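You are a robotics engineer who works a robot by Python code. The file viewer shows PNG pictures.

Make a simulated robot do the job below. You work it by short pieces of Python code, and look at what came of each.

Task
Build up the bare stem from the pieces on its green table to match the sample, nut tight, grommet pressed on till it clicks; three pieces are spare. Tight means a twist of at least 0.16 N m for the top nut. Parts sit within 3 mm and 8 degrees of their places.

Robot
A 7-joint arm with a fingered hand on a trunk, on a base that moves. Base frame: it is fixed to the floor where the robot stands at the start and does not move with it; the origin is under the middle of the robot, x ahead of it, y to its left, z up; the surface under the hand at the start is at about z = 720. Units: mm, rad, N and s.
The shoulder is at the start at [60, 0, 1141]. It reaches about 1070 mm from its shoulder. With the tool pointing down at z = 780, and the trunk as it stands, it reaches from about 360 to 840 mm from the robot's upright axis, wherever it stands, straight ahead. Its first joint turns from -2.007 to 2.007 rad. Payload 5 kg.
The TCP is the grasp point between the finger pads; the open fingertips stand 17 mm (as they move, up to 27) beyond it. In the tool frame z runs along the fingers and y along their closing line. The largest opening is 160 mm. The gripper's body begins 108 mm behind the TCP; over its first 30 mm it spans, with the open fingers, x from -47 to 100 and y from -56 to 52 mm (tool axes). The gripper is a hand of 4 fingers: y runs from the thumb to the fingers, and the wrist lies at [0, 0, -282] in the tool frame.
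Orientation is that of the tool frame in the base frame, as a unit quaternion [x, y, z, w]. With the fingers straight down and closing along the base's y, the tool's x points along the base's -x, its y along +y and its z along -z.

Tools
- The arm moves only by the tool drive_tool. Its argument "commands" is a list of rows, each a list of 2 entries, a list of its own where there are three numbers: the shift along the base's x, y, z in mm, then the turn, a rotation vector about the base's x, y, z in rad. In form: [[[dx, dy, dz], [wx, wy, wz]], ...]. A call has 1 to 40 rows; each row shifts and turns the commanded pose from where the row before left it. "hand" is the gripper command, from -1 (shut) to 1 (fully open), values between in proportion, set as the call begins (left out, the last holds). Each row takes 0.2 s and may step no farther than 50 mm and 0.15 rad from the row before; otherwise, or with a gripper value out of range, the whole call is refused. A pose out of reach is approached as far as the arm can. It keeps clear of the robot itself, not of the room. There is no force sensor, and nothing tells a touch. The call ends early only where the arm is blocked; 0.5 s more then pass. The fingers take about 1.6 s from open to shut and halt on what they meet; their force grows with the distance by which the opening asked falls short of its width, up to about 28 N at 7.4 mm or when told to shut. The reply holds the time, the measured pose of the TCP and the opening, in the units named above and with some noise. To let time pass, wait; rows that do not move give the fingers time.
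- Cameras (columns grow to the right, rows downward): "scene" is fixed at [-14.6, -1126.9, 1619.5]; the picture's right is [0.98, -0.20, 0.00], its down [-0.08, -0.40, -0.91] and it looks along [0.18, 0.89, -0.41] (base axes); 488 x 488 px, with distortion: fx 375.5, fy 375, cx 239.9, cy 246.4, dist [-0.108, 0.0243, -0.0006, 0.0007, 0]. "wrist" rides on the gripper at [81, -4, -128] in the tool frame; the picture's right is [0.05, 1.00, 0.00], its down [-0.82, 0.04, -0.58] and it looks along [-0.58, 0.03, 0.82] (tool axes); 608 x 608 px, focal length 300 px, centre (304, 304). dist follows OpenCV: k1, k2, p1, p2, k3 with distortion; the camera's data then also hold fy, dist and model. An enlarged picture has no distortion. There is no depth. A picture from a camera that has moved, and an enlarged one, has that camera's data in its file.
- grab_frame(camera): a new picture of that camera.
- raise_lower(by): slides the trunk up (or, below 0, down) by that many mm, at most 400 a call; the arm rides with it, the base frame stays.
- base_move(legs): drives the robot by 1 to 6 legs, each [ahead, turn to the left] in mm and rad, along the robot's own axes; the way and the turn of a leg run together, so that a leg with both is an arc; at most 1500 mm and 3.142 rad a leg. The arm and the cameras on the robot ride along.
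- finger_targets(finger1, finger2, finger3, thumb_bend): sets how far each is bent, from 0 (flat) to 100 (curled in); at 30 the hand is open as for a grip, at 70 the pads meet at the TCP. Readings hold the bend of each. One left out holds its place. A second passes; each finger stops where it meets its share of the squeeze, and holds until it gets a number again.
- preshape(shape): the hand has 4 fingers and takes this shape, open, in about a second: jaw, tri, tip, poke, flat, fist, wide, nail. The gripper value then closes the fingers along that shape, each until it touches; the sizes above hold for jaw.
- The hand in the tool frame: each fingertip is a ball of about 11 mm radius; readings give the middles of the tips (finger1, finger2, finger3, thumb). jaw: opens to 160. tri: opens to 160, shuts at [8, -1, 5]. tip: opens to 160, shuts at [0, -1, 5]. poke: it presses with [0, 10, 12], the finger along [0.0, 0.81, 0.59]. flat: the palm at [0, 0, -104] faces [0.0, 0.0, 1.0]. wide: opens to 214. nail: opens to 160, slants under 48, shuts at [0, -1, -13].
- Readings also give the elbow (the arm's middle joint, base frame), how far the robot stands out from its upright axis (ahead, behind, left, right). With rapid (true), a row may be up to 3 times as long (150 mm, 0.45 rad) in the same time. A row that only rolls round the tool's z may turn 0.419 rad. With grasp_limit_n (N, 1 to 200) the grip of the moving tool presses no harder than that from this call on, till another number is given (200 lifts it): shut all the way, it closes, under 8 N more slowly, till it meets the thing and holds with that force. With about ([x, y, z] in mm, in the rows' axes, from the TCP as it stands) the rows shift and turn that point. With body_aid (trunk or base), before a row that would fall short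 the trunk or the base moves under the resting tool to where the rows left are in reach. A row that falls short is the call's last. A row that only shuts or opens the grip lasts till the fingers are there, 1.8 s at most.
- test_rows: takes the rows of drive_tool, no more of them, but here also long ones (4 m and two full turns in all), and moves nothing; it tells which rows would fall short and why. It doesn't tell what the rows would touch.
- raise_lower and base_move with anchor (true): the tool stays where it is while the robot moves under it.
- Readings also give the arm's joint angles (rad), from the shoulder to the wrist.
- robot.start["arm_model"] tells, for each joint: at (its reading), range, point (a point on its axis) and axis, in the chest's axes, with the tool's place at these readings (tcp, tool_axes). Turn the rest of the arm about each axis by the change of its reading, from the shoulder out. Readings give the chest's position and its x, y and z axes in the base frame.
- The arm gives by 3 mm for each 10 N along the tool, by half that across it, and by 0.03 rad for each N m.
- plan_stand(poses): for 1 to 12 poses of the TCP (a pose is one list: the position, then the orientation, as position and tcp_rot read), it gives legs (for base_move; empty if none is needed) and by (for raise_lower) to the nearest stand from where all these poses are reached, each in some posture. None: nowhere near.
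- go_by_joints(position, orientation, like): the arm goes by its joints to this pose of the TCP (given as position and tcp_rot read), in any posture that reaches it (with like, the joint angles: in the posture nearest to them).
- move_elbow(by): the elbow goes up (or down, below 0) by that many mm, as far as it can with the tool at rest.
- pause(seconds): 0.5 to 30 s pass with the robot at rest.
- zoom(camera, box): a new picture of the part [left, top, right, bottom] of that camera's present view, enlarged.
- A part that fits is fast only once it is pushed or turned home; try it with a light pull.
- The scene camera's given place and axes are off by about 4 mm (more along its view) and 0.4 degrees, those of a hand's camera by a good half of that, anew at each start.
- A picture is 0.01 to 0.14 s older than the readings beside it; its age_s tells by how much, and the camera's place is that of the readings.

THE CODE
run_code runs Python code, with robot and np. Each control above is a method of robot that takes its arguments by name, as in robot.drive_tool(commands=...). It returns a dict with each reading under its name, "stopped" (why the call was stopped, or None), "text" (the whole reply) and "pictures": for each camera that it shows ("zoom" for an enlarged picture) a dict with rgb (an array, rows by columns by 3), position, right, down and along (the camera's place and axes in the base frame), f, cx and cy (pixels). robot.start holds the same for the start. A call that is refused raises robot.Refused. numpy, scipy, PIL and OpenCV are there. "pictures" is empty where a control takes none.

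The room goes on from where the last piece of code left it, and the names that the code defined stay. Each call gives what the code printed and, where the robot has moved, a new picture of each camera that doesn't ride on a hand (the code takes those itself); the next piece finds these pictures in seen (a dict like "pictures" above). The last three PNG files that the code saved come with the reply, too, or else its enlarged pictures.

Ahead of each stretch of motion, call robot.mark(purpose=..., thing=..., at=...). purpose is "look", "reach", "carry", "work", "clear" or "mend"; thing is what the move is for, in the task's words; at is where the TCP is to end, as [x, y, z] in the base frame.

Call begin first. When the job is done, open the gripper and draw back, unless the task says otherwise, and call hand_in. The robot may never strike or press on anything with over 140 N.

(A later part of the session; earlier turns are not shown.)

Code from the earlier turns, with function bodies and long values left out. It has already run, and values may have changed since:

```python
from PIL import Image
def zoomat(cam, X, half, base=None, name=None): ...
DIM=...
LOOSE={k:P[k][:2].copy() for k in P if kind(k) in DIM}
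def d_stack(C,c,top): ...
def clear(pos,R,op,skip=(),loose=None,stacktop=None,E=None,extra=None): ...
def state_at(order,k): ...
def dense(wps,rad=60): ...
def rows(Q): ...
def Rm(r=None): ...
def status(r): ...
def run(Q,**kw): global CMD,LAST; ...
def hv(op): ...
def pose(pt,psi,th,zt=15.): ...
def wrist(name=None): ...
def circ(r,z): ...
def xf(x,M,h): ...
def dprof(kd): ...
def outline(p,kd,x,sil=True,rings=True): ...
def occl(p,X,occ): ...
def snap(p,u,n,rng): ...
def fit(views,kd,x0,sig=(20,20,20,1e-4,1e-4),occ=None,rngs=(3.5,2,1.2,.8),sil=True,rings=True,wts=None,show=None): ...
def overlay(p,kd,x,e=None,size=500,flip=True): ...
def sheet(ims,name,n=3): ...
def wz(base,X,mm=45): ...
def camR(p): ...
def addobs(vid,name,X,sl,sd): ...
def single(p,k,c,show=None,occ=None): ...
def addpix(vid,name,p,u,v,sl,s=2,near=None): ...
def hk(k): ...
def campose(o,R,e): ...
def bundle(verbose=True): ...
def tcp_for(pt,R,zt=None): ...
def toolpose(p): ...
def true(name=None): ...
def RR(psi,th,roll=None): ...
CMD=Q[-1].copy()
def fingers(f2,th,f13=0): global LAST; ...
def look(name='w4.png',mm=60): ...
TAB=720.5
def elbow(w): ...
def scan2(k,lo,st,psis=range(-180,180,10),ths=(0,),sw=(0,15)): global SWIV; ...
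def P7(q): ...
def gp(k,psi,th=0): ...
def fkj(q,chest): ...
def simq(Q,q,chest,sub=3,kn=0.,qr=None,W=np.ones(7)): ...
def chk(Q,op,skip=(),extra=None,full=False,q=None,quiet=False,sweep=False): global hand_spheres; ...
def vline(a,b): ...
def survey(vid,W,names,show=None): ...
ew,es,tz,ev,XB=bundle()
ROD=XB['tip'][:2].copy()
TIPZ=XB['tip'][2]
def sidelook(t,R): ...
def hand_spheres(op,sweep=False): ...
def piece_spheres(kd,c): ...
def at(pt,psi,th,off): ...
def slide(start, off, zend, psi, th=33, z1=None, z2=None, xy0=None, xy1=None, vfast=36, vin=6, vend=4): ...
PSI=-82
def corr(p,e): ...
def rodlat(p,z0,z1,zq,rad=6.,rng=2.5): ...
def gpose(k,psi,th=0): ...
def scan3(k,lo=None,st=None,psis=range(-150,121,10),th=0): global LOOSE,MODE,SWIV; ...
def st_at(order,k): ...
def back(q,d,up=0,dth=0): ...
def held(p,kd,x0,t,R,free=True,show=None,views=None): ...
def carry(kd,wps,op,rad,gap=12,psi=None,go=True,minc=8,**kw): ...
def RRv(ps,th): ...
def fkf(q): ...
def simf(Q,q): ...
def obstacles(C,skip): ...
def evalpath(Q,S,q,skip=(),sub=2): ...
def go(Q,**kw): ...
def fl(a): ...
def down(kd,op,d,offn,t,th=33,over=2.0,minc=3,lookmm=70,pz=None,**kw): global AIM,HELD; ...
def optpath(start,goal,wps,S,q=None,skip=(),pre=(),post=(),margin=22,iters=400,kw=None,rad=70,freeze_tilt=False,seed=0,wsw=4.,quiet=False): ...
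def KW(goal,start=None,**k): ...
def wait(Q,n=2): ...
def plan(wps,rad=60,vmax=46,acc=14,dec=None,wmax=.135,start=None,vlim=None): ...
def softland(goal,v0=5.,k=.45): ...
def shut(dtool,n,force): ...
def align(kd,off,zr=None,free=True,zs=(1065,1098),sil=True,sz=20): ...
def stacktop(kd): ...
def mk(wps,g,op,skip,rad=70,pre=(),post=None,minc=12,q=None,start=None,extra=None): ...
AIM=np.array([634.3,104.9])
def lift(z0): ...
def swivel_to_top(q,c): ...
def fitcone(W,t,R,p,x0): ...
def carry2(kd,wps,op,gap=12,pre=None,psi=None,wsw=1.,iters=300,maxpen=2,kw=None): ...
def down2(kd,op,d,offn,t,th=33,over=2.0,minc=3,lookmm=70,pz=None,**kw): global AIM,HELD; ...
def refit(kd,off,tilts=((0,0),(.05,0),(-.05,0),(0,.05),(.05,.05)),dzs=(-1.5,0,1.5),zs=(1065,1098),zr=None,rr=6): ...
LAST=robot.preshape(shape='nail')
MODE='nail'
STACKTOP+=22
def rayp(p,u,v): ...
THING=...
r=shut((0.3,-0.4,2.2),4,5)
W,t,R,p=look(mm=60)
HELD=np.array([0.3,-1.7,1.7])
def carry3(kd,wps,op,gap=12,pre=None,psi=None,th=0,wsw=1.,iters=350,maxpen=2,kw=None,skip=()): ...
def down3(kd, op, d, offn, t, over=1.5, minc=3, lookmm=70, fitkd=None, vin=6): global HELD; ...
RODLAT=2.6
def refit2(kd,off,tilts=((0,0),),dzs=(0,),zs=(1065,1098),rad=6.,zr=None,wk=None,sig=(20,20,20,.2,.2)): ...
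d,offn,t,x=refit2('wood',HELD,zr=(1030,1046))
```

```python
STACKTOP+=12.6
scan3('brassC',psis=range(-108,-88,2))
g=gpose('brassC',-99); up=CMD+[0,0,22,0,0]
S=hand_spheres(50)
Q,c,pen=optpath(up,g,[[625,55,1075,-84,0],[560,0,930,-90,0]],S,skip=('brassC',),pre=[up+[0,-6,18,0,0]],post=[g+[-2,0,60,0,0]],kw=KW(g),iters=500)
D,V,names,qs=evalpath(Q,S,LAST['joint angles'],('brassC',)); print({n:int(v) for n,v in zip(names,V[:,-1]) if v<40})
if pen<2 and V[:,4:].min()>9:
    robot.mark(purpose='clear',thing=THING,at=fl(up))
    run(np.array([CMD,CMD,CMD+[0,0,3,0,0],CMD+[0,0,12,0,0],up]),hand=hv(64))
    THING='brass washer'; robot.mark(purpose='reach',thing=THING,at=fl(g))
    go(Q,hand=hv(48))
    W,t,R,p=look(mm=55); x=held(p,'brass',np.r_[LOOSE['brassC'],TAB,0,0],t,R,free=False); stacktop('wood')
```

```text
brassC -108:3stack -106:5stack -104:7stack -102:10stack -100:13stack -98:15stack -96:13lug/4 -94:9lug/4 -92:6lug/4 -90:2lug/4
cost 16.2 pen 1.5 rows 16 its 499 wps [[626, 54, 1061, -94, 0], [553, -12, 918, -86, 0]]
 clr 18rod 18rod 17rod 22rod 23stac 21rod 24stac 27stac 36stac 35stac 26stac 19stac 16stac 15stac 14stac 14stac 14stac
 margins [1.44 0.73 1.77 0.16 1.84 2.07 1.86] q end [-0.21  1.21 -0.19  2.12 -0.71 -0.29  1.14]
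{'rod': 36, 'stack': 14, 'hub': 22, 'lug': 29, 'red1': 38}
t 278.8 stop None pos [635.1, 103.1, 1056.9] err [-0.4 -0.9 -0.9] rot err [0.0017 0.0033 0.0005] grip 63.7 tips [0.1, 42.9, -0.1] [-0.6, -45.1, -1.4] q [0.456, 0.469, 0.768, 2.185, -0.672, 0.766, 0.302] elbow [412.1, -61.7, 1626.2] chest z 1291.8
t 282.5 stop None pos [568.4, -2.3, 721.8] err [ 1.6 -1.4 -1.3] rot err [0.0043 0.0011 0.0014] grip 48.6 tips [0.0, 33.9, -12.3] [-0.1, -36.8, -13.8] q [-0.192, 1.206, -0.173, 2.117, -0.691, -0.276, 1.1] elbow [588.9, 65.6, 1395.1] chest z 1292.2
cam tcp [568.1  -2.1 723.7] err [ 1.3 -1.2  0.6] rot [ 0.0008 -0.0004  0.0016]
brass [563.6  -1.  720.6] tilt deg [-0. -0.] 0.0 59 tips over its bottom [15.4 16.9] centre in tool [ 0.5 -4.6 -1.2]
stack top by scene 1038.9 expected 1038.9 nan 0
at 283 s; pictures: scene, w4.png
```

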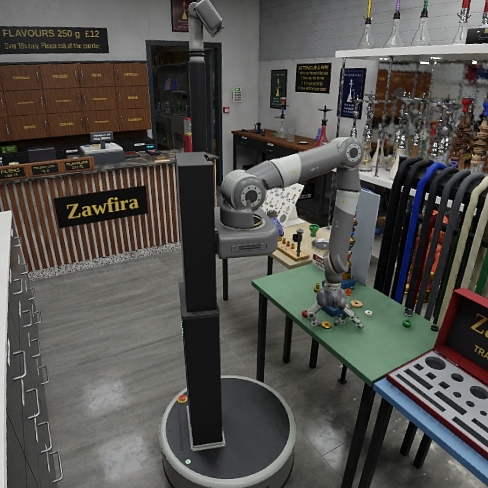

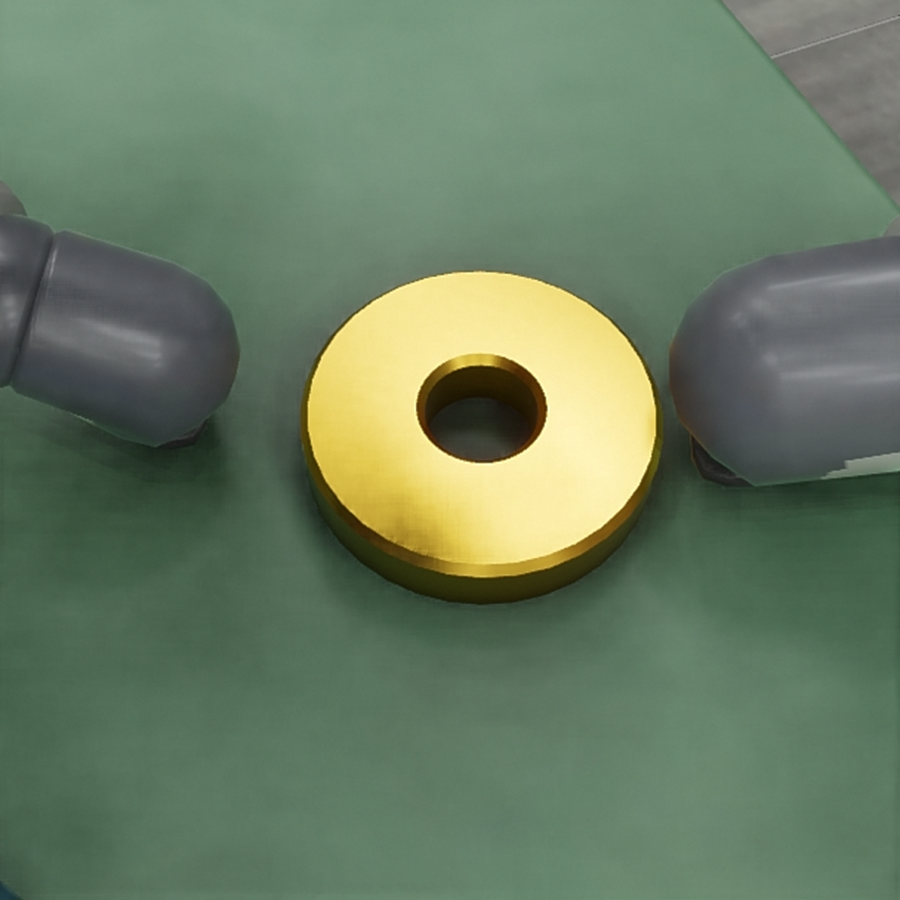

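```python
r=shut((0.3,-2.5,0.3),5,5)
if 30<r['grip_width']<37:
    robot.mark(purpose='carry',thing=THING,at=fl(at([*AIM,TIPZ+16],PSI,0,np.array([0,-2.3,0.]))))
    run(np.array([CMD+[0,0,z,0,0] for z in (0,1.5,4,9,14)]))
W,t,R,p=look(mm=55); tp=[t+R@np.array(a) for a in LAST['fingertips']]; occ=np.array([[*tp[1],12.5],[*tp[3],14.5]])
x,e,n=fit([p],'brass',np.r_[t+R@np.array([.5,-2.3,-.3])-[0,0,4.25],0,0],sig=(20,20,20,.2,.2),occ=occ,rngs=(2.5,1.5,.8,.5)); off=R.T@(x[:3]+[0,0,4.25]-t); print(np.round(off,1),np.round(np.degrees(x[3:]),1),e,n)
```

```text
t 284.0 stop None pos [567.2, 0.0, 723.4] err [2.8 0.2 0.6] rot err [ 0.0026 -0.003  -0.0015] grip 33.6 tips [0.0, 26.9, -12.0] [0.1, -29.8, -14.8] q [-0.206, 1.208, -0.183, 2.126, -0.67, -0.295, 1.1] elbow [589.3, 68.6, 1394.1] chest z 1292.2
[10.0, 67.0, 10.0, 51.0]
t 285.3 stop None pos [563.9, -0.9, 737.0] err [-0.5 -0.7  0.2] rot err [0.0015 0.0013 0.0014] grip 32.6 tips [0.0, 26.9, -12.0] [0.0, -30.4, -13.6] q [-0.195, 1.171, -0.175, 2.152, -0.686, -0.274, 1.093] elbow [585.1, 64.1, 1406.2] chest z 1292.2
cam tcp [ 5.639e+02 -1.000e-01  7.361e+02] err [-0.5  0.2 -0.7] rot [-0.0001  0.0027  0.0017]
[ 0.3 -2.  -0.5] [0.4 0.3] 0.05 134
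at 285 s; pictures: scene, w4.png
```

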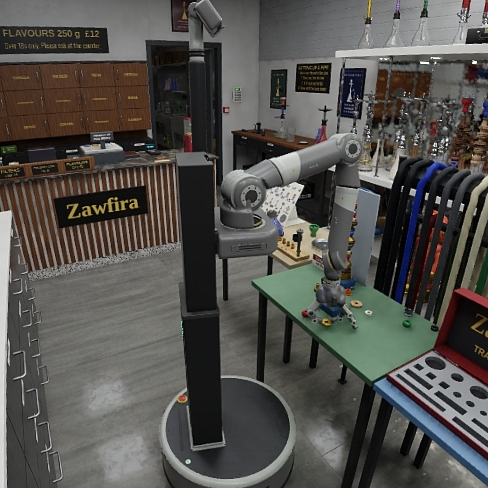

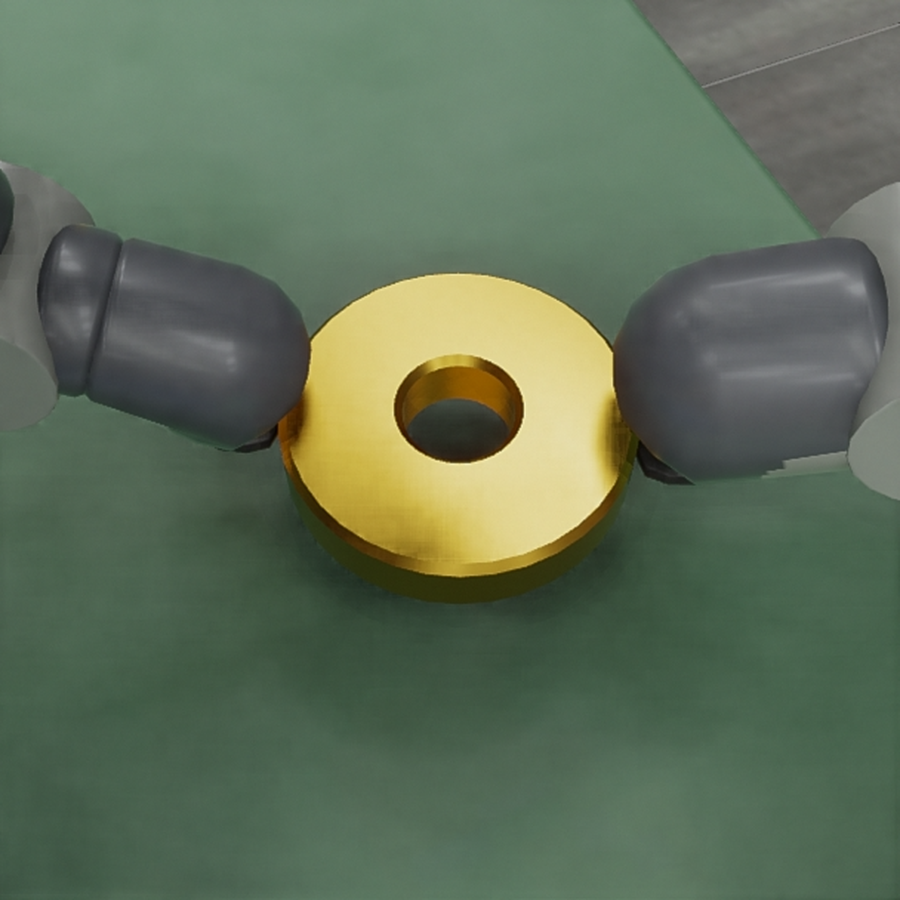

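```python
LOOSE.pop('brassC'); HELD=off.copy()
if carry3('brass',[[565,-12,930,-88,0],[615,50,1140,-82,0]],33,pre=[CMD+[-2,-2,45,0,0]],wsw=2.):
    d,offn,t,x=refit2('brass',HELD,zr=(1043,1066)); stacktop('wood')
```

```text
cost 15.9 pen 0.2 rows 17 its 349 wps [[565, -5, 862, -90, 0], [602, 42, 1126, -90, 0]]
 clr 16stac 16stac 17stac 18stac 21stac 25stac 24stac 23stac 21stac 30stac 30rod 43rod 37rod 21rod 17rod 19rod 16rod 13rod
 margins [1.22 0.55 1.61 0.18 1.84 1.86 1.91] q end [ 0.59  0.33  0.94  2.13 -0.62  0.99  0.16]
t 289.2 stop None pos [636.5, 106.0, 1134.4] err [ 0.2  1.1 -1.4] rot err [ 0.0041  0.0017 -0.0024] grip 32.5 tips [0.0, 26.9, -12.0] [-0.4, -30.1, -14.2] q [0.557, 0.316, 0.901, 2.129, -0.59, 0.981, 0.143] elbow [355.3, -50.3, 1651.5] chest z 1290.8
[21.0, 67.0, 22.0, 51.0]
cam tcp [ 636.2  104.9 1135. ] err [-0.1  0.1 -0.7] rot [ 0.003   0.001  -0.0002]
wrist [ 0.5 -1.7 -0.5] [1.4 0.5] 0.06 132
wrist rod 2.03 0.06 -0.0 29
wrist bottom [ 634.4  105.3 1131.3] scene bottom [ 636.9  105.4 1132.1] [1.2 0.9] 0.07 120 lat -1.05 0.06 => offset [0.83 1.49]
stack top by scene 1040.8 expected 1038.9 0.19 134
at 289 s; pictures: scene, fit.png
```

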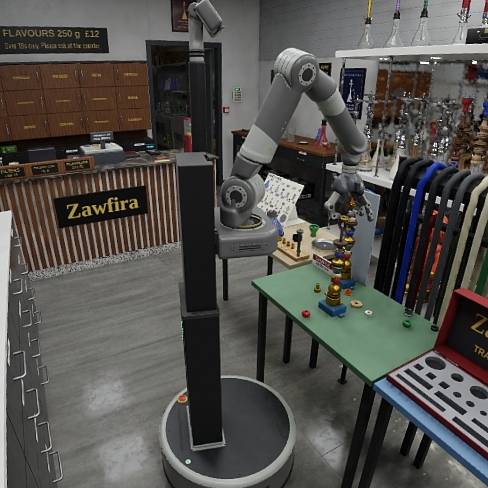

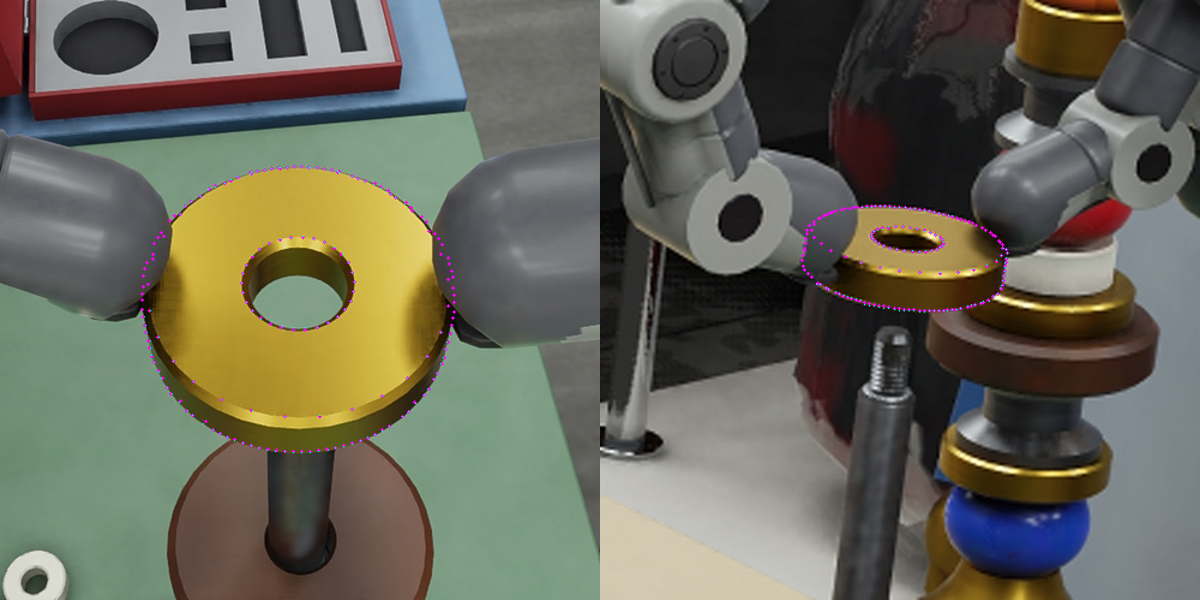

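```python
x=down3('brass',33,d,offn,t,over=2.2,minc=0)
scan3('white1')
```

```text
aim [633.83 103.97]
rows 12 min clearance (10.0, 'rod/0') at row 6 | limit margins [1.4  0.63 1.66 0.38 2.11 1.88 2.61] min|q6| 0.76 max dq 0.05 q end [ 0.41  0.49  0.75  2.18 -0.75  0.76  0.39]
t 291.9 stop None pos [635.6, 103.4, 1044.6] err [-0.  -0.3 -0.2] rot err [ 0.0041  0.0017 -0.0024] grip 32.4 tips [-0.3, 25.4, -12.1] [-0.4, -30.1, -14.2] q [0.4, 0.492, 0.73, 2.185, -0.737, 0.756, 0.38] elbow [422.7, -59.2, 1618.1] chest z 1290.9
[21.0, 67.0, 22.0, 51.0]
cam tcp [ 635.8  103.3 1045.4] err [ 0.2 -0.4  0.6] rot [ 0.0011  0.0022 -0.0017]
brass [ 634.1  103.4 1041.4] tilt deg [-0.1  0.1] 0.04 46 tips over its bottom [16.  18.2] centre in tool [ 0.4 -1.7 -0.3]
seat expected 1038.9
white1 -130:7light -110:10green -100:17block -90:14spool -80:20spool -70:29rod/a -60:28rod/a -50:28rod/a -40:23stack -30:16light -20:4light 120:19lug/5
at 292 s; pictures: scene, w4.png, h.png
```

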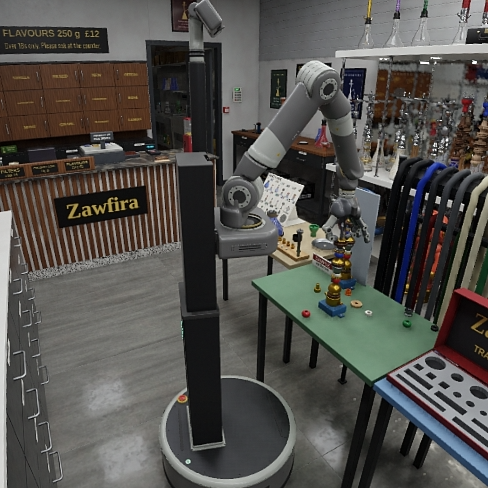

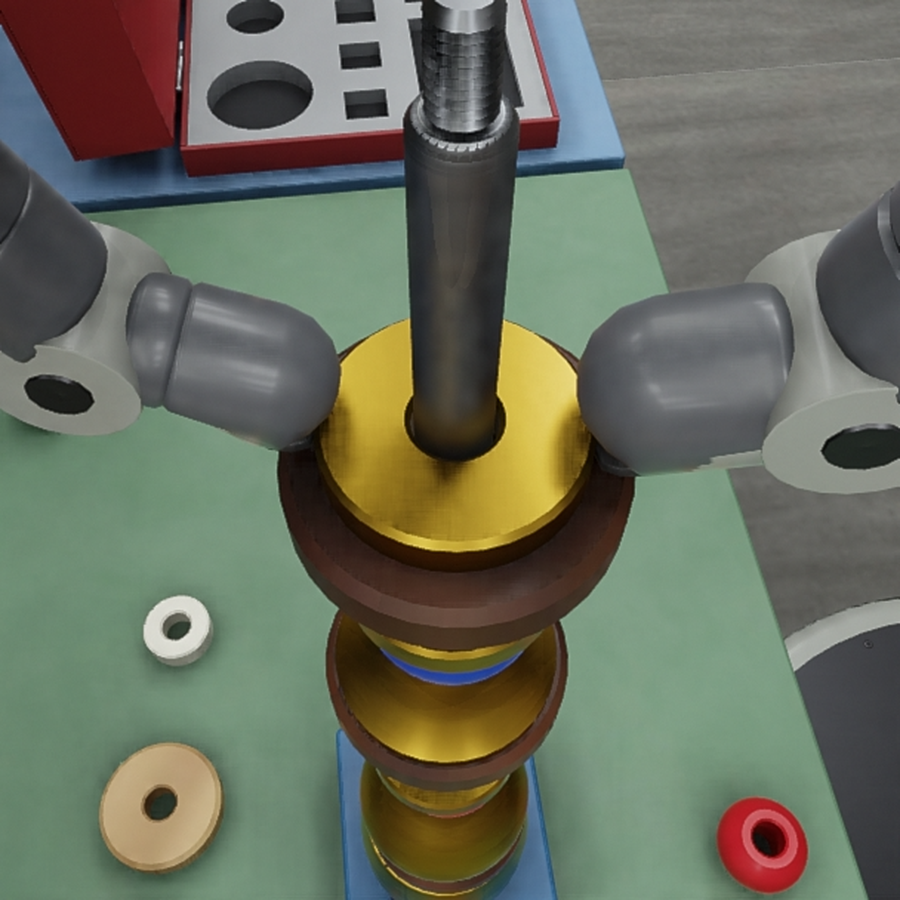

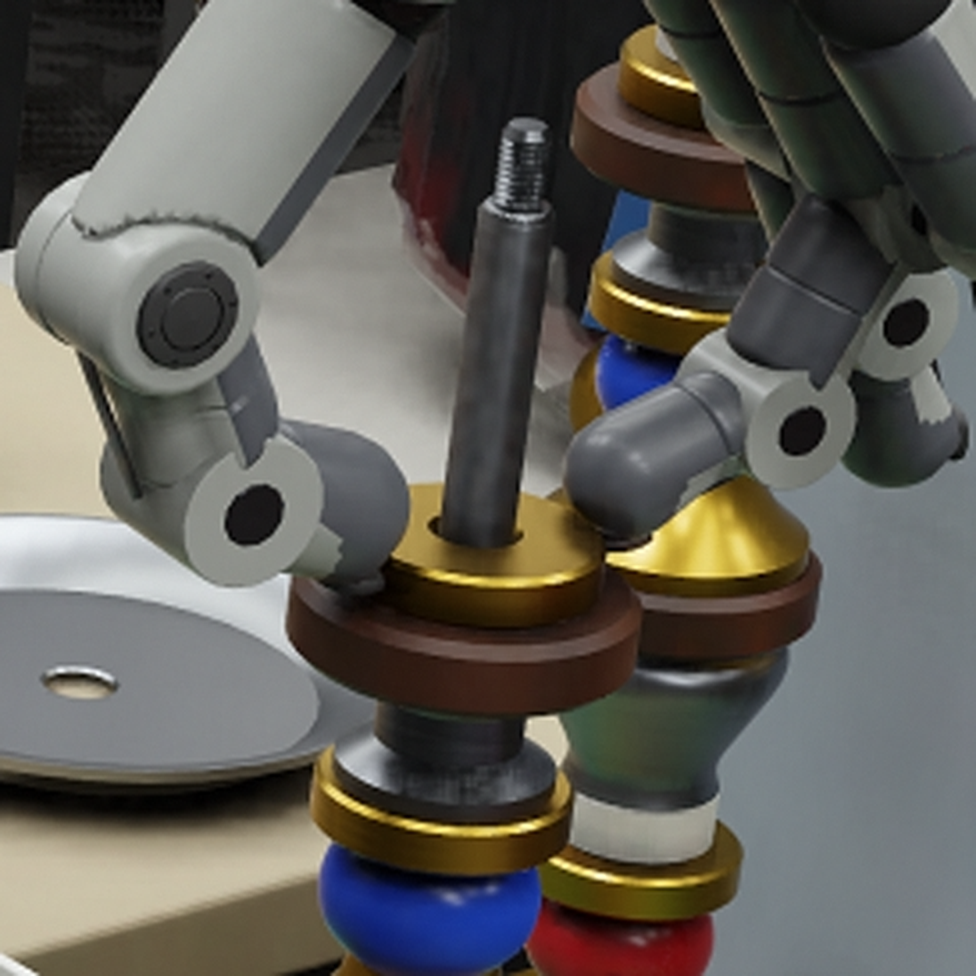

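```python
STACKTOP+=8.5
g=gpose('white1',-68); S=hand_spheres(47)
Q,c,pen=optpath(CMD,g,[[670,50,1080,-82,0],[760,30,920,-72,0]],S,skip=('white1',),pre=[CMD+[0,0,22,0,0],CMD+[3,-35,40,0,0]],post=[g+[0,0,60,0,0]],kw=KW(g),iters=500)
D,V,names,qs=evalpath(Q,S,LAST['joint angles'],('white1',)); print({n:int(v) for n,v in zip(names,V[:,-1]) if v<40})
if pen<2 and V[:,6:].min()>11:
    robot.mark(purpose='clear',thing=THING,at=fl(CMD+[3,-35,40,0,0]))
    run(np.array([CMD]*2),hand=hv(47))
    THING='white ring'; robot.mark(purpose='reach',thing=THING,at=fl(g))
    go(Q)
    W,t,R,p=look(mm=50); x=held(p,'white',np.r_[LOOSE['white1'],TAB,0,0],t,R,free=False); stacktop('brass')
```

```text
cost 16.5 pen 0.0 rows 17 its 499 wps [[673, 54, 1067, -67, 0], [733, 38, 970, -68, 0]]
 clr 4stac 8stac 16rod 23rod 33rod 35stac 29rod 24rod 37stac 28stac 37stac 46stac 53stac 53spoo 44spoo 41spoo 40spoo 40spoo
 margins [1.4  0.73 1.77 0.38 1.81 2.01 2.62] q end [ 0.23  1.34  0.39  1.5  -1.06  0.57  0.19]
{}
t 293.4 stop None pos [635.5, 103.2, 1044.6] err [-0.1 -0.5 -0.2] rot err [ 0.0056  0.0004 -0.0024] grip 47.8 tips [0.0, 34.2, -11.7] [0.3, -36.2, -13.2] q [0.4, 0.492, 0.73, 2.185, -0.737, 0.754, 0.38] elbow [422.4, -55.6, 1618.2] chest z 1290.8
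t 297.3 stop None pos [772.6, 36.6, 725.0] err [-2.2 -1.5 -0.1] rot err [0.0011 0.0017 0.0003] grip 47.8 tips [0.0, 34.2, -11.7] [0.3, -36.2, -13.2] q [0.236, 1.351, 0.396, 1.499, -1.07, 0.567, 0.188] elbow [594.7, -71.7, 1343.7] chest z 1292.6
cam tcp [773.   37.9 724.6] err [-1.8 -0.2 -0.5] rot [-0.0011  0.0015  0.0019]
white [771.3  38.7 720.2] tilt deg [-0.  0.] 0.09 140 tips over its bottom [16.1 17.7] centre in tool [ 1.3 -1.3 -1.1]
stack top by scene 1049.6 expected 1047.4 0.17 156
at 297 s; pictures: scene, w4.png
```

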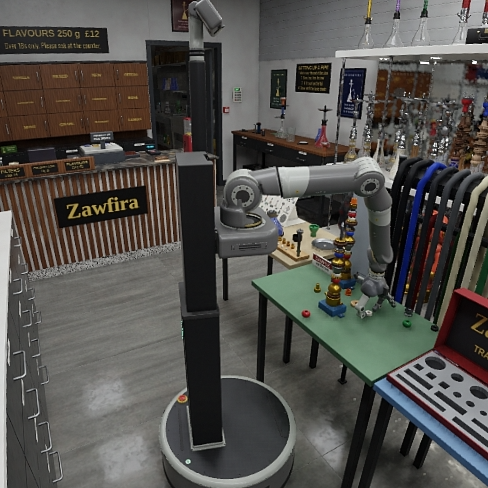

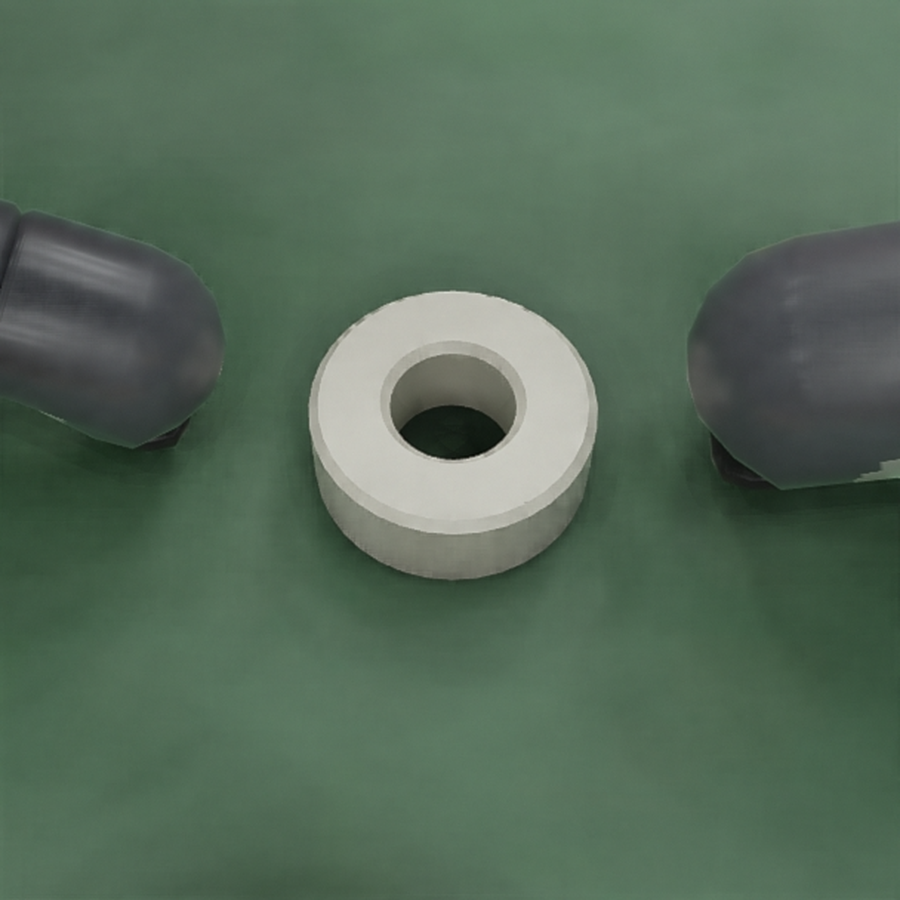

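```python
r=shut((1.0,0.6,0),5,5)
if 18<r['grip_width']<26:
    robot.mark(purpose='carry',thing=THING,at=fl(at([*AIM,TIPZ+17],PSI,0,np.array([0,-2.8,0.]))))
    run(np.array([CMD+[0,0,z,0,0] for z in (0,1.5,4,9,14)]))
W,t,R,p=look(mm=50); tp=[t+R@np.array(a) for a in LAST['fingertips']]; occ=np.array([[*tp[1],12.5],[*tp[3],14.5]])
x,e,n=fit([p],'white',np.r_[t+R@np.array([.5,-2.8,.3])-[0,0,5.55],0,0],sig=(20,20,20,.2,.2),occ=occ,rngs=(2.5,1.5,.8,.5)); off=R.T@(x[:3]+[0,0,5.55]-t); print(np.round(off,1),np.round(np.degrees(x[3:]),1),e,n)
```

```text
t 298.8 stop None pos [773.6, 36.9, 725.2] err [-1.4 -2.3  0.1] rot err [0.     0.     0.0031] grip 23.4 tips [0.9, 20.1, -13.2] [-0.3, -26.1, -13.4] q [0.234, 1.353, 0.396, 1.496, -1.07, 0.569, 0.188] elbow [597.8, -74.1, 1341.6] chest z 1292.6
[6.0, 71.0, 6.0, 53.0]
t 300.0 stop None pos [774.0, 37.6, 739.1] err [-1.  -1.6  0. ] rot err [0.     0.     0.0031] grip 19.6 tips [-0.5, 19.6, -10.9] [-0.7, -25.3, -14.3] q [0.239, 1.319, 0.401, 1.525, -1.063, 0.574, 0.185] elbow [593.9, -76.8, 1354.7] chest z 1292.6
cam tcp [773.3  37.9 738.6] err [-1.7 -1.4 -0.5] rot [-0.0015  0.0002  0.0024]
[ 0.6 -3.3  0.3] [0.2 2.2] 0.08 103
at 300 s; pictures: scene, w4.png
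```

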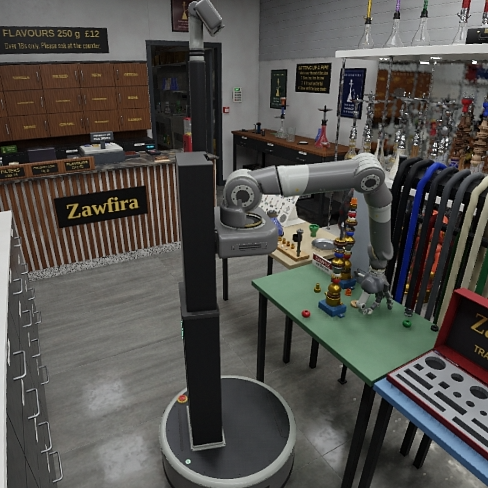

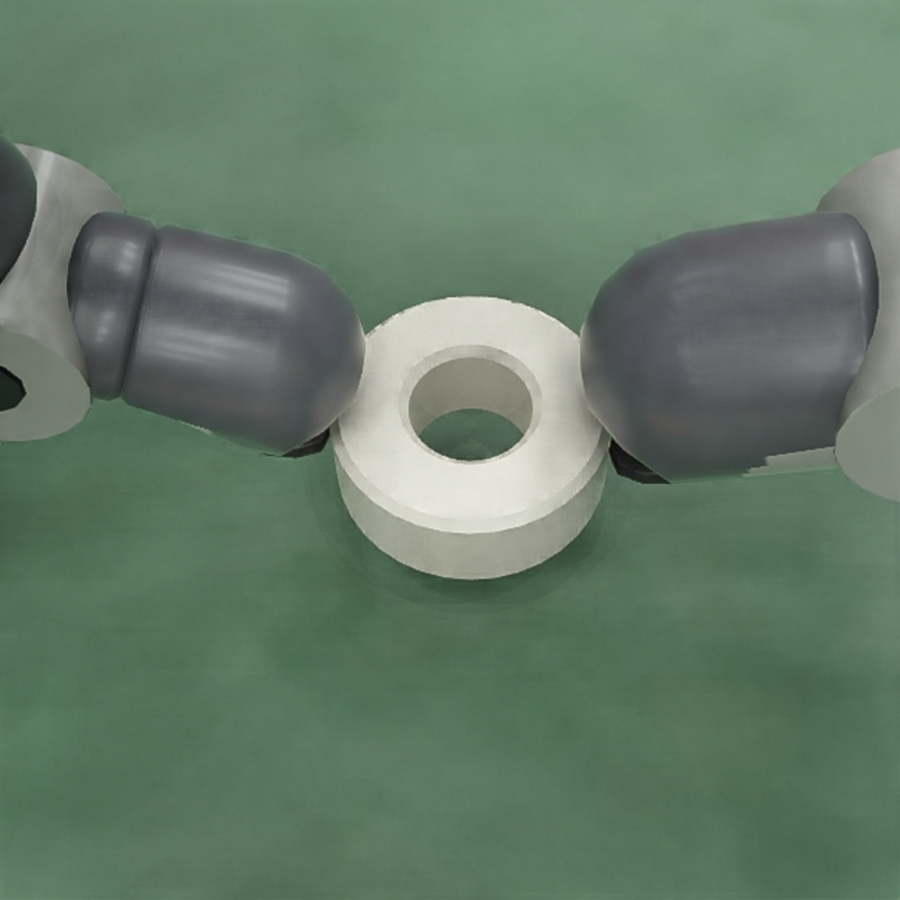

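```python
LOOSE.pop('white1'); HELD=off.copy()
if carry3('white',[[755,40,960,-72,0],[685,75,1135,-80,0]],21,wsw=2.):
    d,offn,t,x=refit2('white',HELD,zr=(1051,1076),zs=(1068,1098))
```

```text
cost 14.8 pen 0.0 rows 17 its 349 wps [[735, 51, 980, -75, 0], [688, 70, 1122, -75, 0]]
 clr 35ligh 35ligh 40ligh 53ligh 53stac 48stac 43stac 40stac 36stac 29stac 26stac 34rod 23rod 19rod 14rod 18rod 14rod 11rod
 margins [1.39 0.61 1.67 0.44 1.8  1.84 2.8 ] q end [ 0.55  0.31  0.89  2.12 -0.58  0.99  0.13]
t 303.8 stop None pos [638.6, 104.8, 1135.3] err [ 0.9  0.  -2.5] rot err [-0.0028 -0.0002  0.0033] grip 19.7 tips [0.0, 19.3, -11.9] [-0.7, -25.0, -13.1] q [0.539, 0.314, 0.881, 2.124, -0.588, 0.984, 0.138] elbow [358.8, -48.3, 1653.3] chest z 1291.4
[23.0, 71.0, 23.0, 54.0]
cam tcp [ 637.1  103.5 1135.7] err [-0.5 -1.3 -2.2] rot [-0.0025  0.0017 -0.0022]
wrist [ 0.5 -3.5  0.5] [0.6 0.9] 0.08 100
wrist rod 2.43 0.04 -0.14 27
wrist bottom [ 633.5  103.6 1129.7] scene bottom [ 636.   103.6 1130.7] [ 1.8 -0.2] 0.06 86 lat -0.28 0.12 => offset [0.24 0.16]
at 304 s; pictures: scene, fit.png
```

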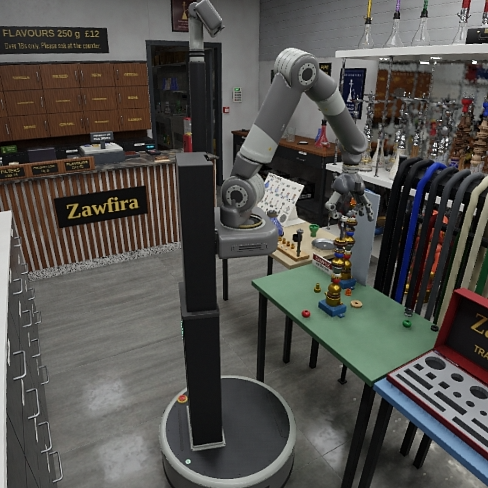

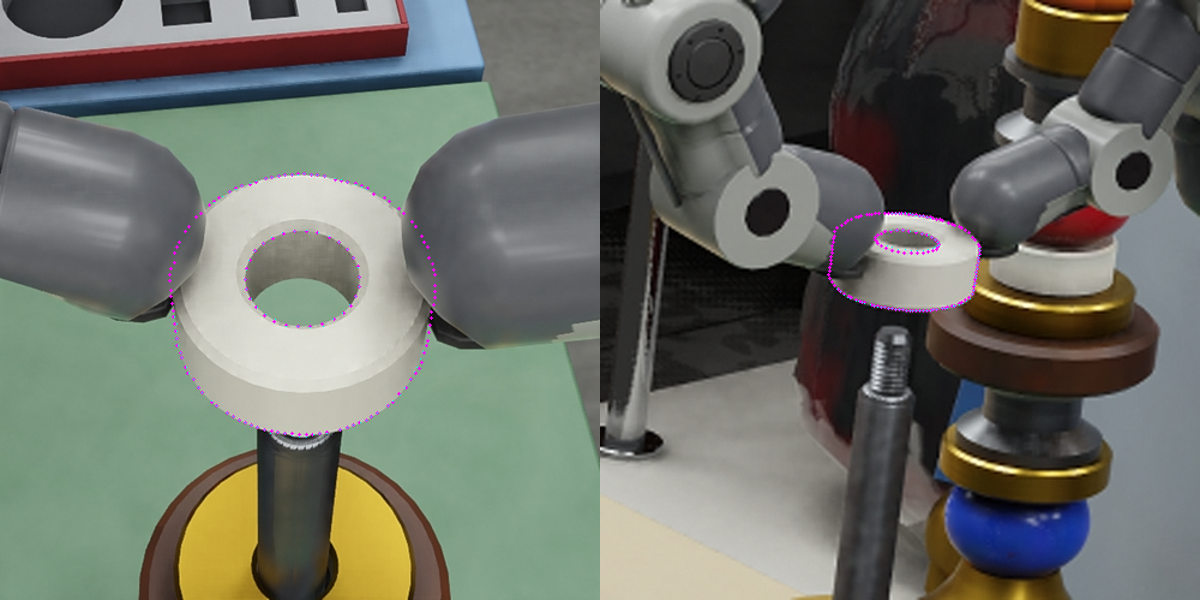

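```python
x=down3('white',21,d,offn,t,over=2.5,minc=0)
if abs(x[2]-STACKTOP)<5 and LAST['grip_width']>17:
    robot.mark(purpose='clear',thing=THING,at=fl(CMD))
    LAST=robot.preshape(shape='tip'); MODE='tip'; status(LAST); STACKTOP+=11.1; stacktop('white')
    scan3('red1',psis=range(-180,181,10))
```

```text
aim [633.72 104.25]
rows 11 min clearance (2.8, 'rod/9') at row 6 | limit margins [1.41 0.63 1.68 0.39 2.14 1.88 2.65] min|q6| 0.79 max dq 0.04 q end [ 0.42  0.47  0.75  2.18 -0.72  0.79  0.35]
t 306.2 stop None pos [636.4, 103.2, 1054.9] err [-0.9 -1.  -1. ] rot err [-0.003   0.0026  0.0033] grip 19.7 tips [0.0, 19.3, -11.9] [-0.7, -25.0, -13.1] q [0.424, 0.476, 0.761, 2.175, -0.733, 0.794, 0.358] elbow [414.9, -55.9, 1622.7] chest z 1290.9
[23.0, 71.0, 23.0, 54.0]
cam tcp [ 635.   102.3 1056.3] err [-2.3 -1.9  0.4] rot [-0.0034  0.0041 -0.0018]
white [ 631.5  102.5 1050.3] tilt deg [-1.1  0.9] 0.07 85 tips over its bottom [17.8 19.2] centre in tool [ 0.7 -3.4  0.4]
seat expected 1047.4
t 307.1 stop None pos [636.3, 103.3, 1055.1] err [-1.  -0.9 -0.8] rot err [-0.0028 -0.0002  0.0033] grip 157.6 tips [-0.4, 88.0, 7.4] [-0.3, -89.4, 4.9] q [0.424, 0.475, 0.761, 2.176, -0.733, 0.792, 0.358] elbow [414.9, -55.9, 1622.7] chest z 1290.9
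stack top by scene 1057.0 expected 1058.5 0.23 110
red1 -150:11stack -140:18block -20:16block -10:32block 0:42stack 10:41stack 20:43stack 30:46stack 40:46stack 50:46stack 60:39block 70:32hub/1 80:23hub/1 90:17hub/1 100:14hub/1 110:17hub/1 120:23hub/1 130:26block 140:31block 150:33stack 160:19stack 170:7stack
at 307 s; pictures: scene, w4.png, h.png
```

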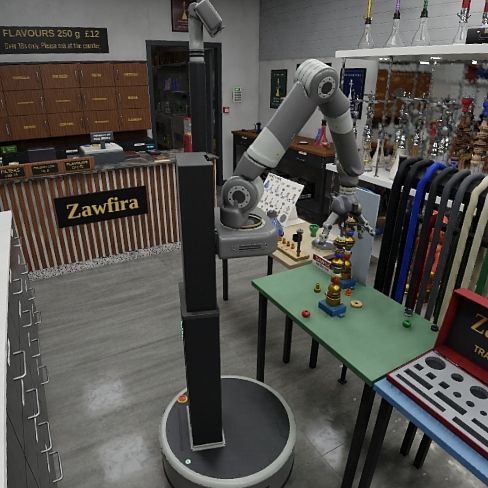

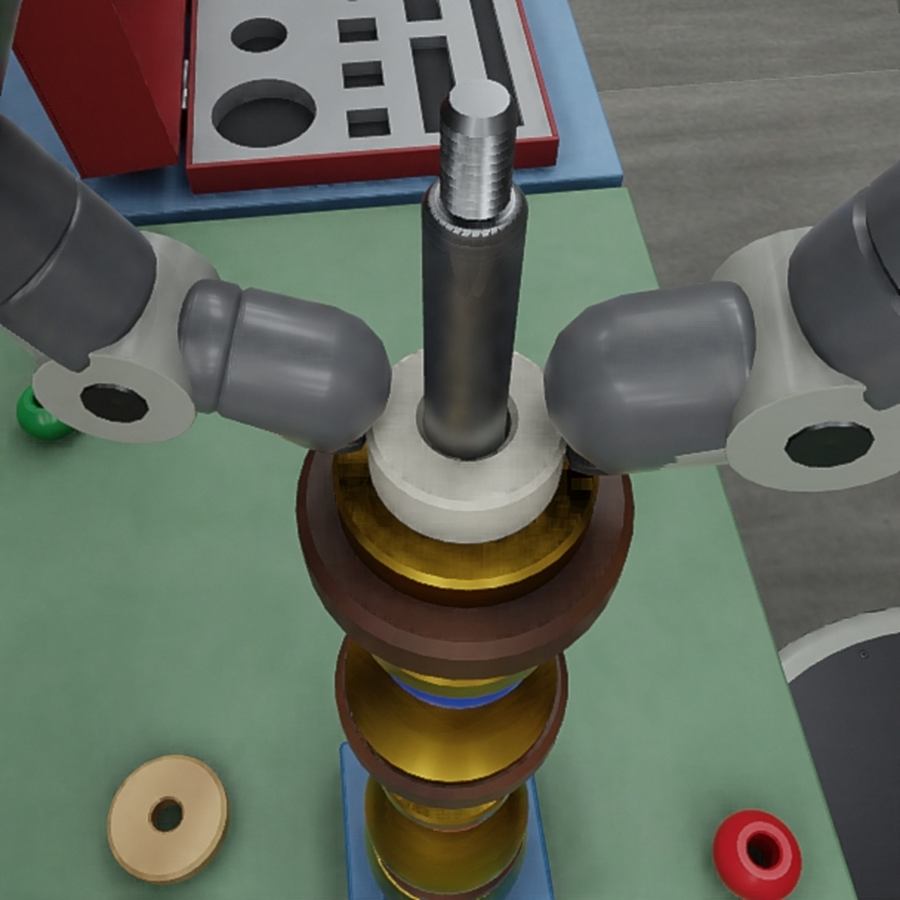

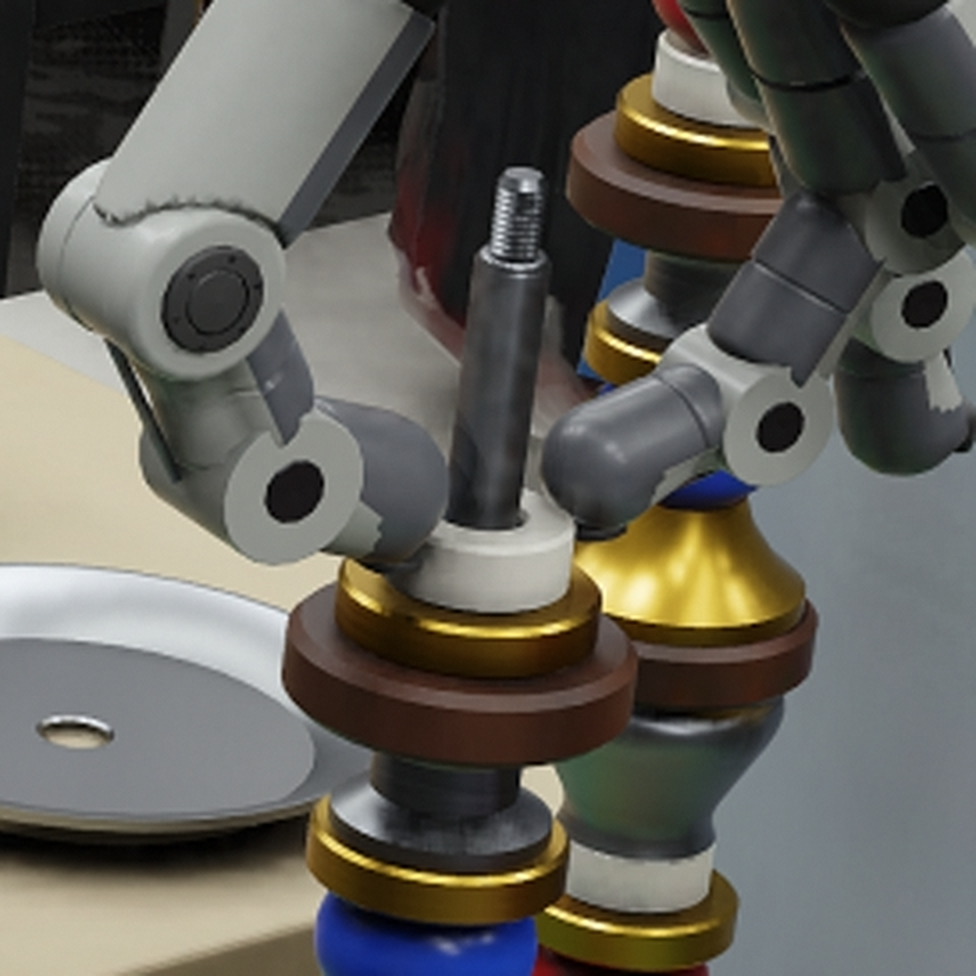

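```python
S=hand_spheres(60); best=None
g=gpose('red1',-5)
for wps in ([[570,160,1000,-40,0],[520,110,880,-10,0]],[[600,10,1020,-60,0],[520,20,880,-20,0]]):
    pre=[CMD+[0,30*np.sign(wps[0][1]-100),20,0,0]]
    Q,c,pen=optpath(CMD,g,wps,S,skip=('red1',),pre=pre,post=[g+[0,0,60,0,0]],kw=KW(g),iters=500,wsw=2.)
    if best is None or c<best[1]: best=(Q,c,pen)
Q,c,pen=best
for op,n in ((160,4),(120,6),(90,8)):
    D,V,names,qs=evalpath(Q[:n+1],hand_spheres(op),LAST['joint angles'],()); print(op,' '.join('%d%s'%(V[:,i].min(),names[V[:,i].argmin()][:4]) for i in range(0,len(D),2)))
D,V,names,qs=evalpath(Q,S,LAST['joint angles'],('red1',)); print(np.round(qs[::4],2))
H=np.array([-0.2,-1.4,6.1]); top=at([*AIM,TIPZ+12.5+12],PSI,0,H)
S2=np.vstack([hand_spheres(31,True),piece_spheres('red',H)])
Q2,c,pen2=optpath(g,top,[[545,140,900,-25,0],[600,150,1140,-70,0]],S2,q=qs[-1],skip=('red1',),pre=[g+[0,0,45,0,0]],post=[top+[0,0,14,0,0]],kw=dict(vmax=42,acc=9,dec=7),freeze_tilt=True,wsw=2.)
```

```text
cost 15.4 pen 0.1 rows 20 its 499 wps [[584, 172, 969, -29, 12], [523, 119, 853, -1, 1]]
 clr 6stac 6stac 9stac 15stac 16stac 19stac 23stac 26rod 26rod 32rod 37stac 28stac 21stac 24stac 31stac 38stac 43stac 44stac 44stac 44stac 44stac
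 margins [1.53 0.78 1.78 0.15 0.39 2.03 2.27] q end [ 0.16  1.23  0.35  2.26 -2.47  0.54  0.73]
cost 30.4 pen 0.5 rows 22 its 499 wps [[604, -28, 977, -77, 7], [470, -82, 805, -53, -12]]
 clr 6stac 8stac 10stac 18stac 23rod 21rod 34stac 42stac 42stac 42stac 54stac 58stac 52ches 33stac 21stac 28stac 41stac 49stac 45stac 44stac 44stac 44stac 44stac
 margins [1.3  0.75 1.78 0.14 1.47 2.06 2.5 ] q end [-0.65  1.22 -0.31  2.26 -0.63 -0.5  -0.11]
160 23rod 26rod 34rod 35rod 31rod
120 23rod 26rod 34rod 35rod 31rod 26rod 25rod
90 18stac 19stac 23stac 27stac 27stac 26rod 25rod 26rod 26rod
[[ 0.42  0.47  0.76  2.18 -0.73  0.79  0.36]
 [ 0.4   0.46  0.78  2.16 -0.73  0.82  0.36]
 [ 0.31  0.49  0.77  2.18 -0.82  0.82  0.34]
 [ 0.21  0.52  0.73  2.23 -0.98  0.75  0.34]
 [ 0.1   0.56  0.66  2.29 -1.17  0.66  0.38]
 [ 0.    0.61  0.56  2.37 -1.42  0.53  0.46]
 [-0.03  0.72  0.43  2.41 -1.75  0.39  0.57]
 [ 0.05  0.92  0.37  2.4  -2.16  0.38  0.65]
 [ 0.15  1.11  0.36  2.34 -2.38  0.49  0.72]
 [ 0.16  1.2   0.35  2.29 -2.45  0.53  0.73]
 [ 0.16  1.23  0.35  2.26 -2.47  0.54  0.73]]
cost 18.3 pen 0.0 rows 19 its 399 wps [[543, 158, 962, -55, 0], [600, 145, 1130, -75, 0]]
 clr 39bloc 39bloc 39bloc 41bloc 39stac 35stac 31stac 27stac 24stac 25stac 26stac 29stac 25stac 31stac 30rod 17rod 13rod 17rod 14rod 11rod
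 margins [1.21 0.65 1.42 0.16 0.39 1.79 2.22] q end [ 0.73  0.36  1.11  2.12 -0.7   1.06  0.2 ]
at 307 s; pictures: none, as the robot has not moved
```

```python
THING='red bead'; robot.mark(purpose='reach',thing=THING,at=fl(g))
if go(Q,hand=hv(52)) is not None:
    W,t,R,p=look(mm=55); x=held(p,'red',np.r_[LOOSE['red1'],TAB,0,0],t,R,free=False); off=R.T@(x[:3]+[0,0,12.5]-t)
```

```text
t 311.6 stop None pos [507.8, 80.3, 739.4] err [-0.3 -1.1  1. ] rot err [-0.0041 -0.0018  0.0032] grip 51.9 tips [0.3, 35.8, 5.8] [0.2, -39.2, 4.2] q [0.164, 1.234, 0.351, 2.265, -2.473, 0.545, 0.723] elbow [596.7, -47.1, 1385.0] chest z 1290.9
cam tcp [508.8  79.2 739. ] err [ 0.7 -2.2  0.6] rot [-0.0023 -0.0026  0.0016]
red [508.2  80.  720.8] tilt deg [ 0. -0.] 0.08 170 tips over its bottom [12.3 14.1] centre in tool [0.7 0.8 5.7]
at 312 s; pictures: scene, w4.png
```

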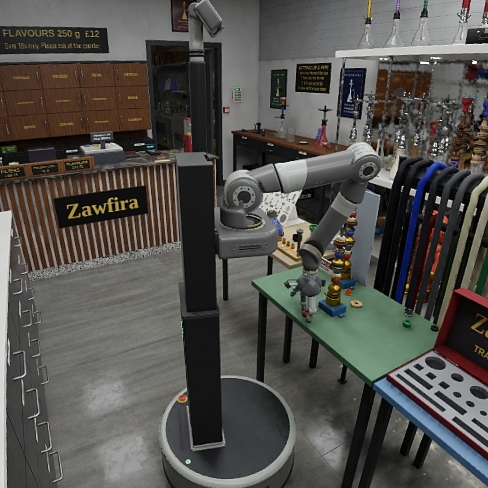

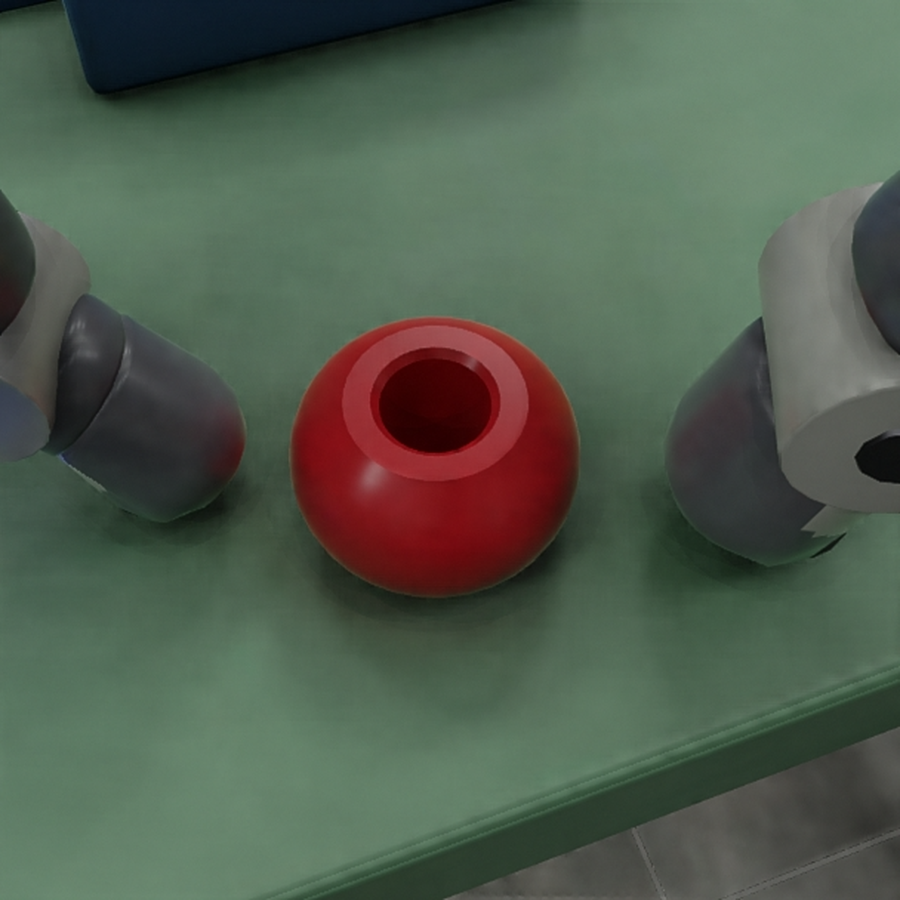

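```python
r=shut((0.4,1.6,0.2),4,8)
if 27<r['grip_width']<36:
    robot.mark(purpose='carry',thing=THING,at=fl(top))
    run(np.array([CMD+[0,0,z,0,0] for z in (0,2,6,12)]))
W,t,R,p=look('w4.png',mm=55); x=held(p,'red',np.r_[t+R@np.array([0,-1.2,6])-[0,0,12.5],0,0],t,R); off=R.T@(x[:3]+[0,0,12.5]-t)
if abs(off[0])<1.5 and abs(off[2]-6)<1.5 and 28<LAST['grip_width']<33:
    LOOSE.pop('red1'); HELD=off.copy()
    if carry3('red',[[543,158,962,-55,0],[600,145,1130,-75,0]],31,wsw=2.):
        d,offn,t,x=refit2('red',HELD,zr=(1062,1082),zs=(1072,1099),sig=(20,20,.3,.2,.2))
```

```text
t 312.8 stop None pos [507.8, 79.9, 739.9] err [-0.  -3.1  1.7] rot err [-0.0041 -0.0018  0.0032] grip 30.9 tips [-0.9, 26.7, 6.9] [0.1, -29.6, 5.3] q [0.161, 1.234, 0.354, 2.265, -2.47, 0.548, 0.724] elbow [594.6, -45.0, 1384.3] chest z 1290.9
[2.0, 62.0, 2.0, 62.0]
t 313.9 stop None pos [507.4, 81.2, 749.4] err [-0.4 -1.8 -0.8] rot err [-0.0021 -0.0019  0.0032] grip 31.1 tips [0.7, 26.0, 5.8] [0.1, -28.7, 3.7] q [0.162, 1.204, 0.36, 2.286, -2.45, 0.539, 0.719] elbow [592.5, -46.8, 1394.7] chest z 1290.0
cam tcp [508.5  82.6 751. ] err [ 0.7 -0.4  0.8] rot [-0.002  -0.0036  0.0021]
red [508.8  81.5 732.5] tilt deg [ 1.1 -1.1] 0.07 141 tips over its bottom [12.6 14.8] centre in tool [-0.4 -1.1  6. ]
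cost 18.0 pen 0.1 rows 19 its 349 wps [[546, 159, 965, -55, 0], [596, 146, 1127, -81, 0]]
 clr 40bloc 40bloc 41bloc 42stac 39stac 34stac 30stac 26stac 23stac 24stac 26stac 28stac 21stac 28stac 28rod 18rod 13rod 17rod 14rod 11rod
 margins [1.22 0.64 1.44 0.16 0.42 1.8  2.25] q end [ 0.72  0.35  1.1   2.12 -0.68  1.05  0.19]
t 318.0 stop None pos [634.5, 104.3, 1147.7] err [-0.8 -1.1 -2.8] rot err [0.0013 0.0015 0.0061] grip 31.0 tips [0.7, 26.0, 5.8] [0.1, -28.7, 3.7] q [0.717, 0.354, 1.094, 2.121, -0.686, 1.049, 0.187] elbow [357.8, -74.5, 1649.1] chest z 1291.8
[25.0, 62.0, 27.0, 62.0]
cam tcp [ 635.6  105.5 1149.8] err [ 0.3  0.1 -0.7] rot [-0.0014  0.0026  0.0042]
wrist [-0.5 -1.   6. ] [-0.6 -0.9] 0.06 137
wrist rod 0.48 0.02 0.04 33
wrist bottom [ 634.9  104.7 1131.4] scene bottom [ 637.1  104.5 1130. ] [-1.9 -0.1] 0.17 148 lat 0.06 0.69 => offset [ 0.27 -0.59]
at 318 s; pictures: scene, w4.png, fit.png
```

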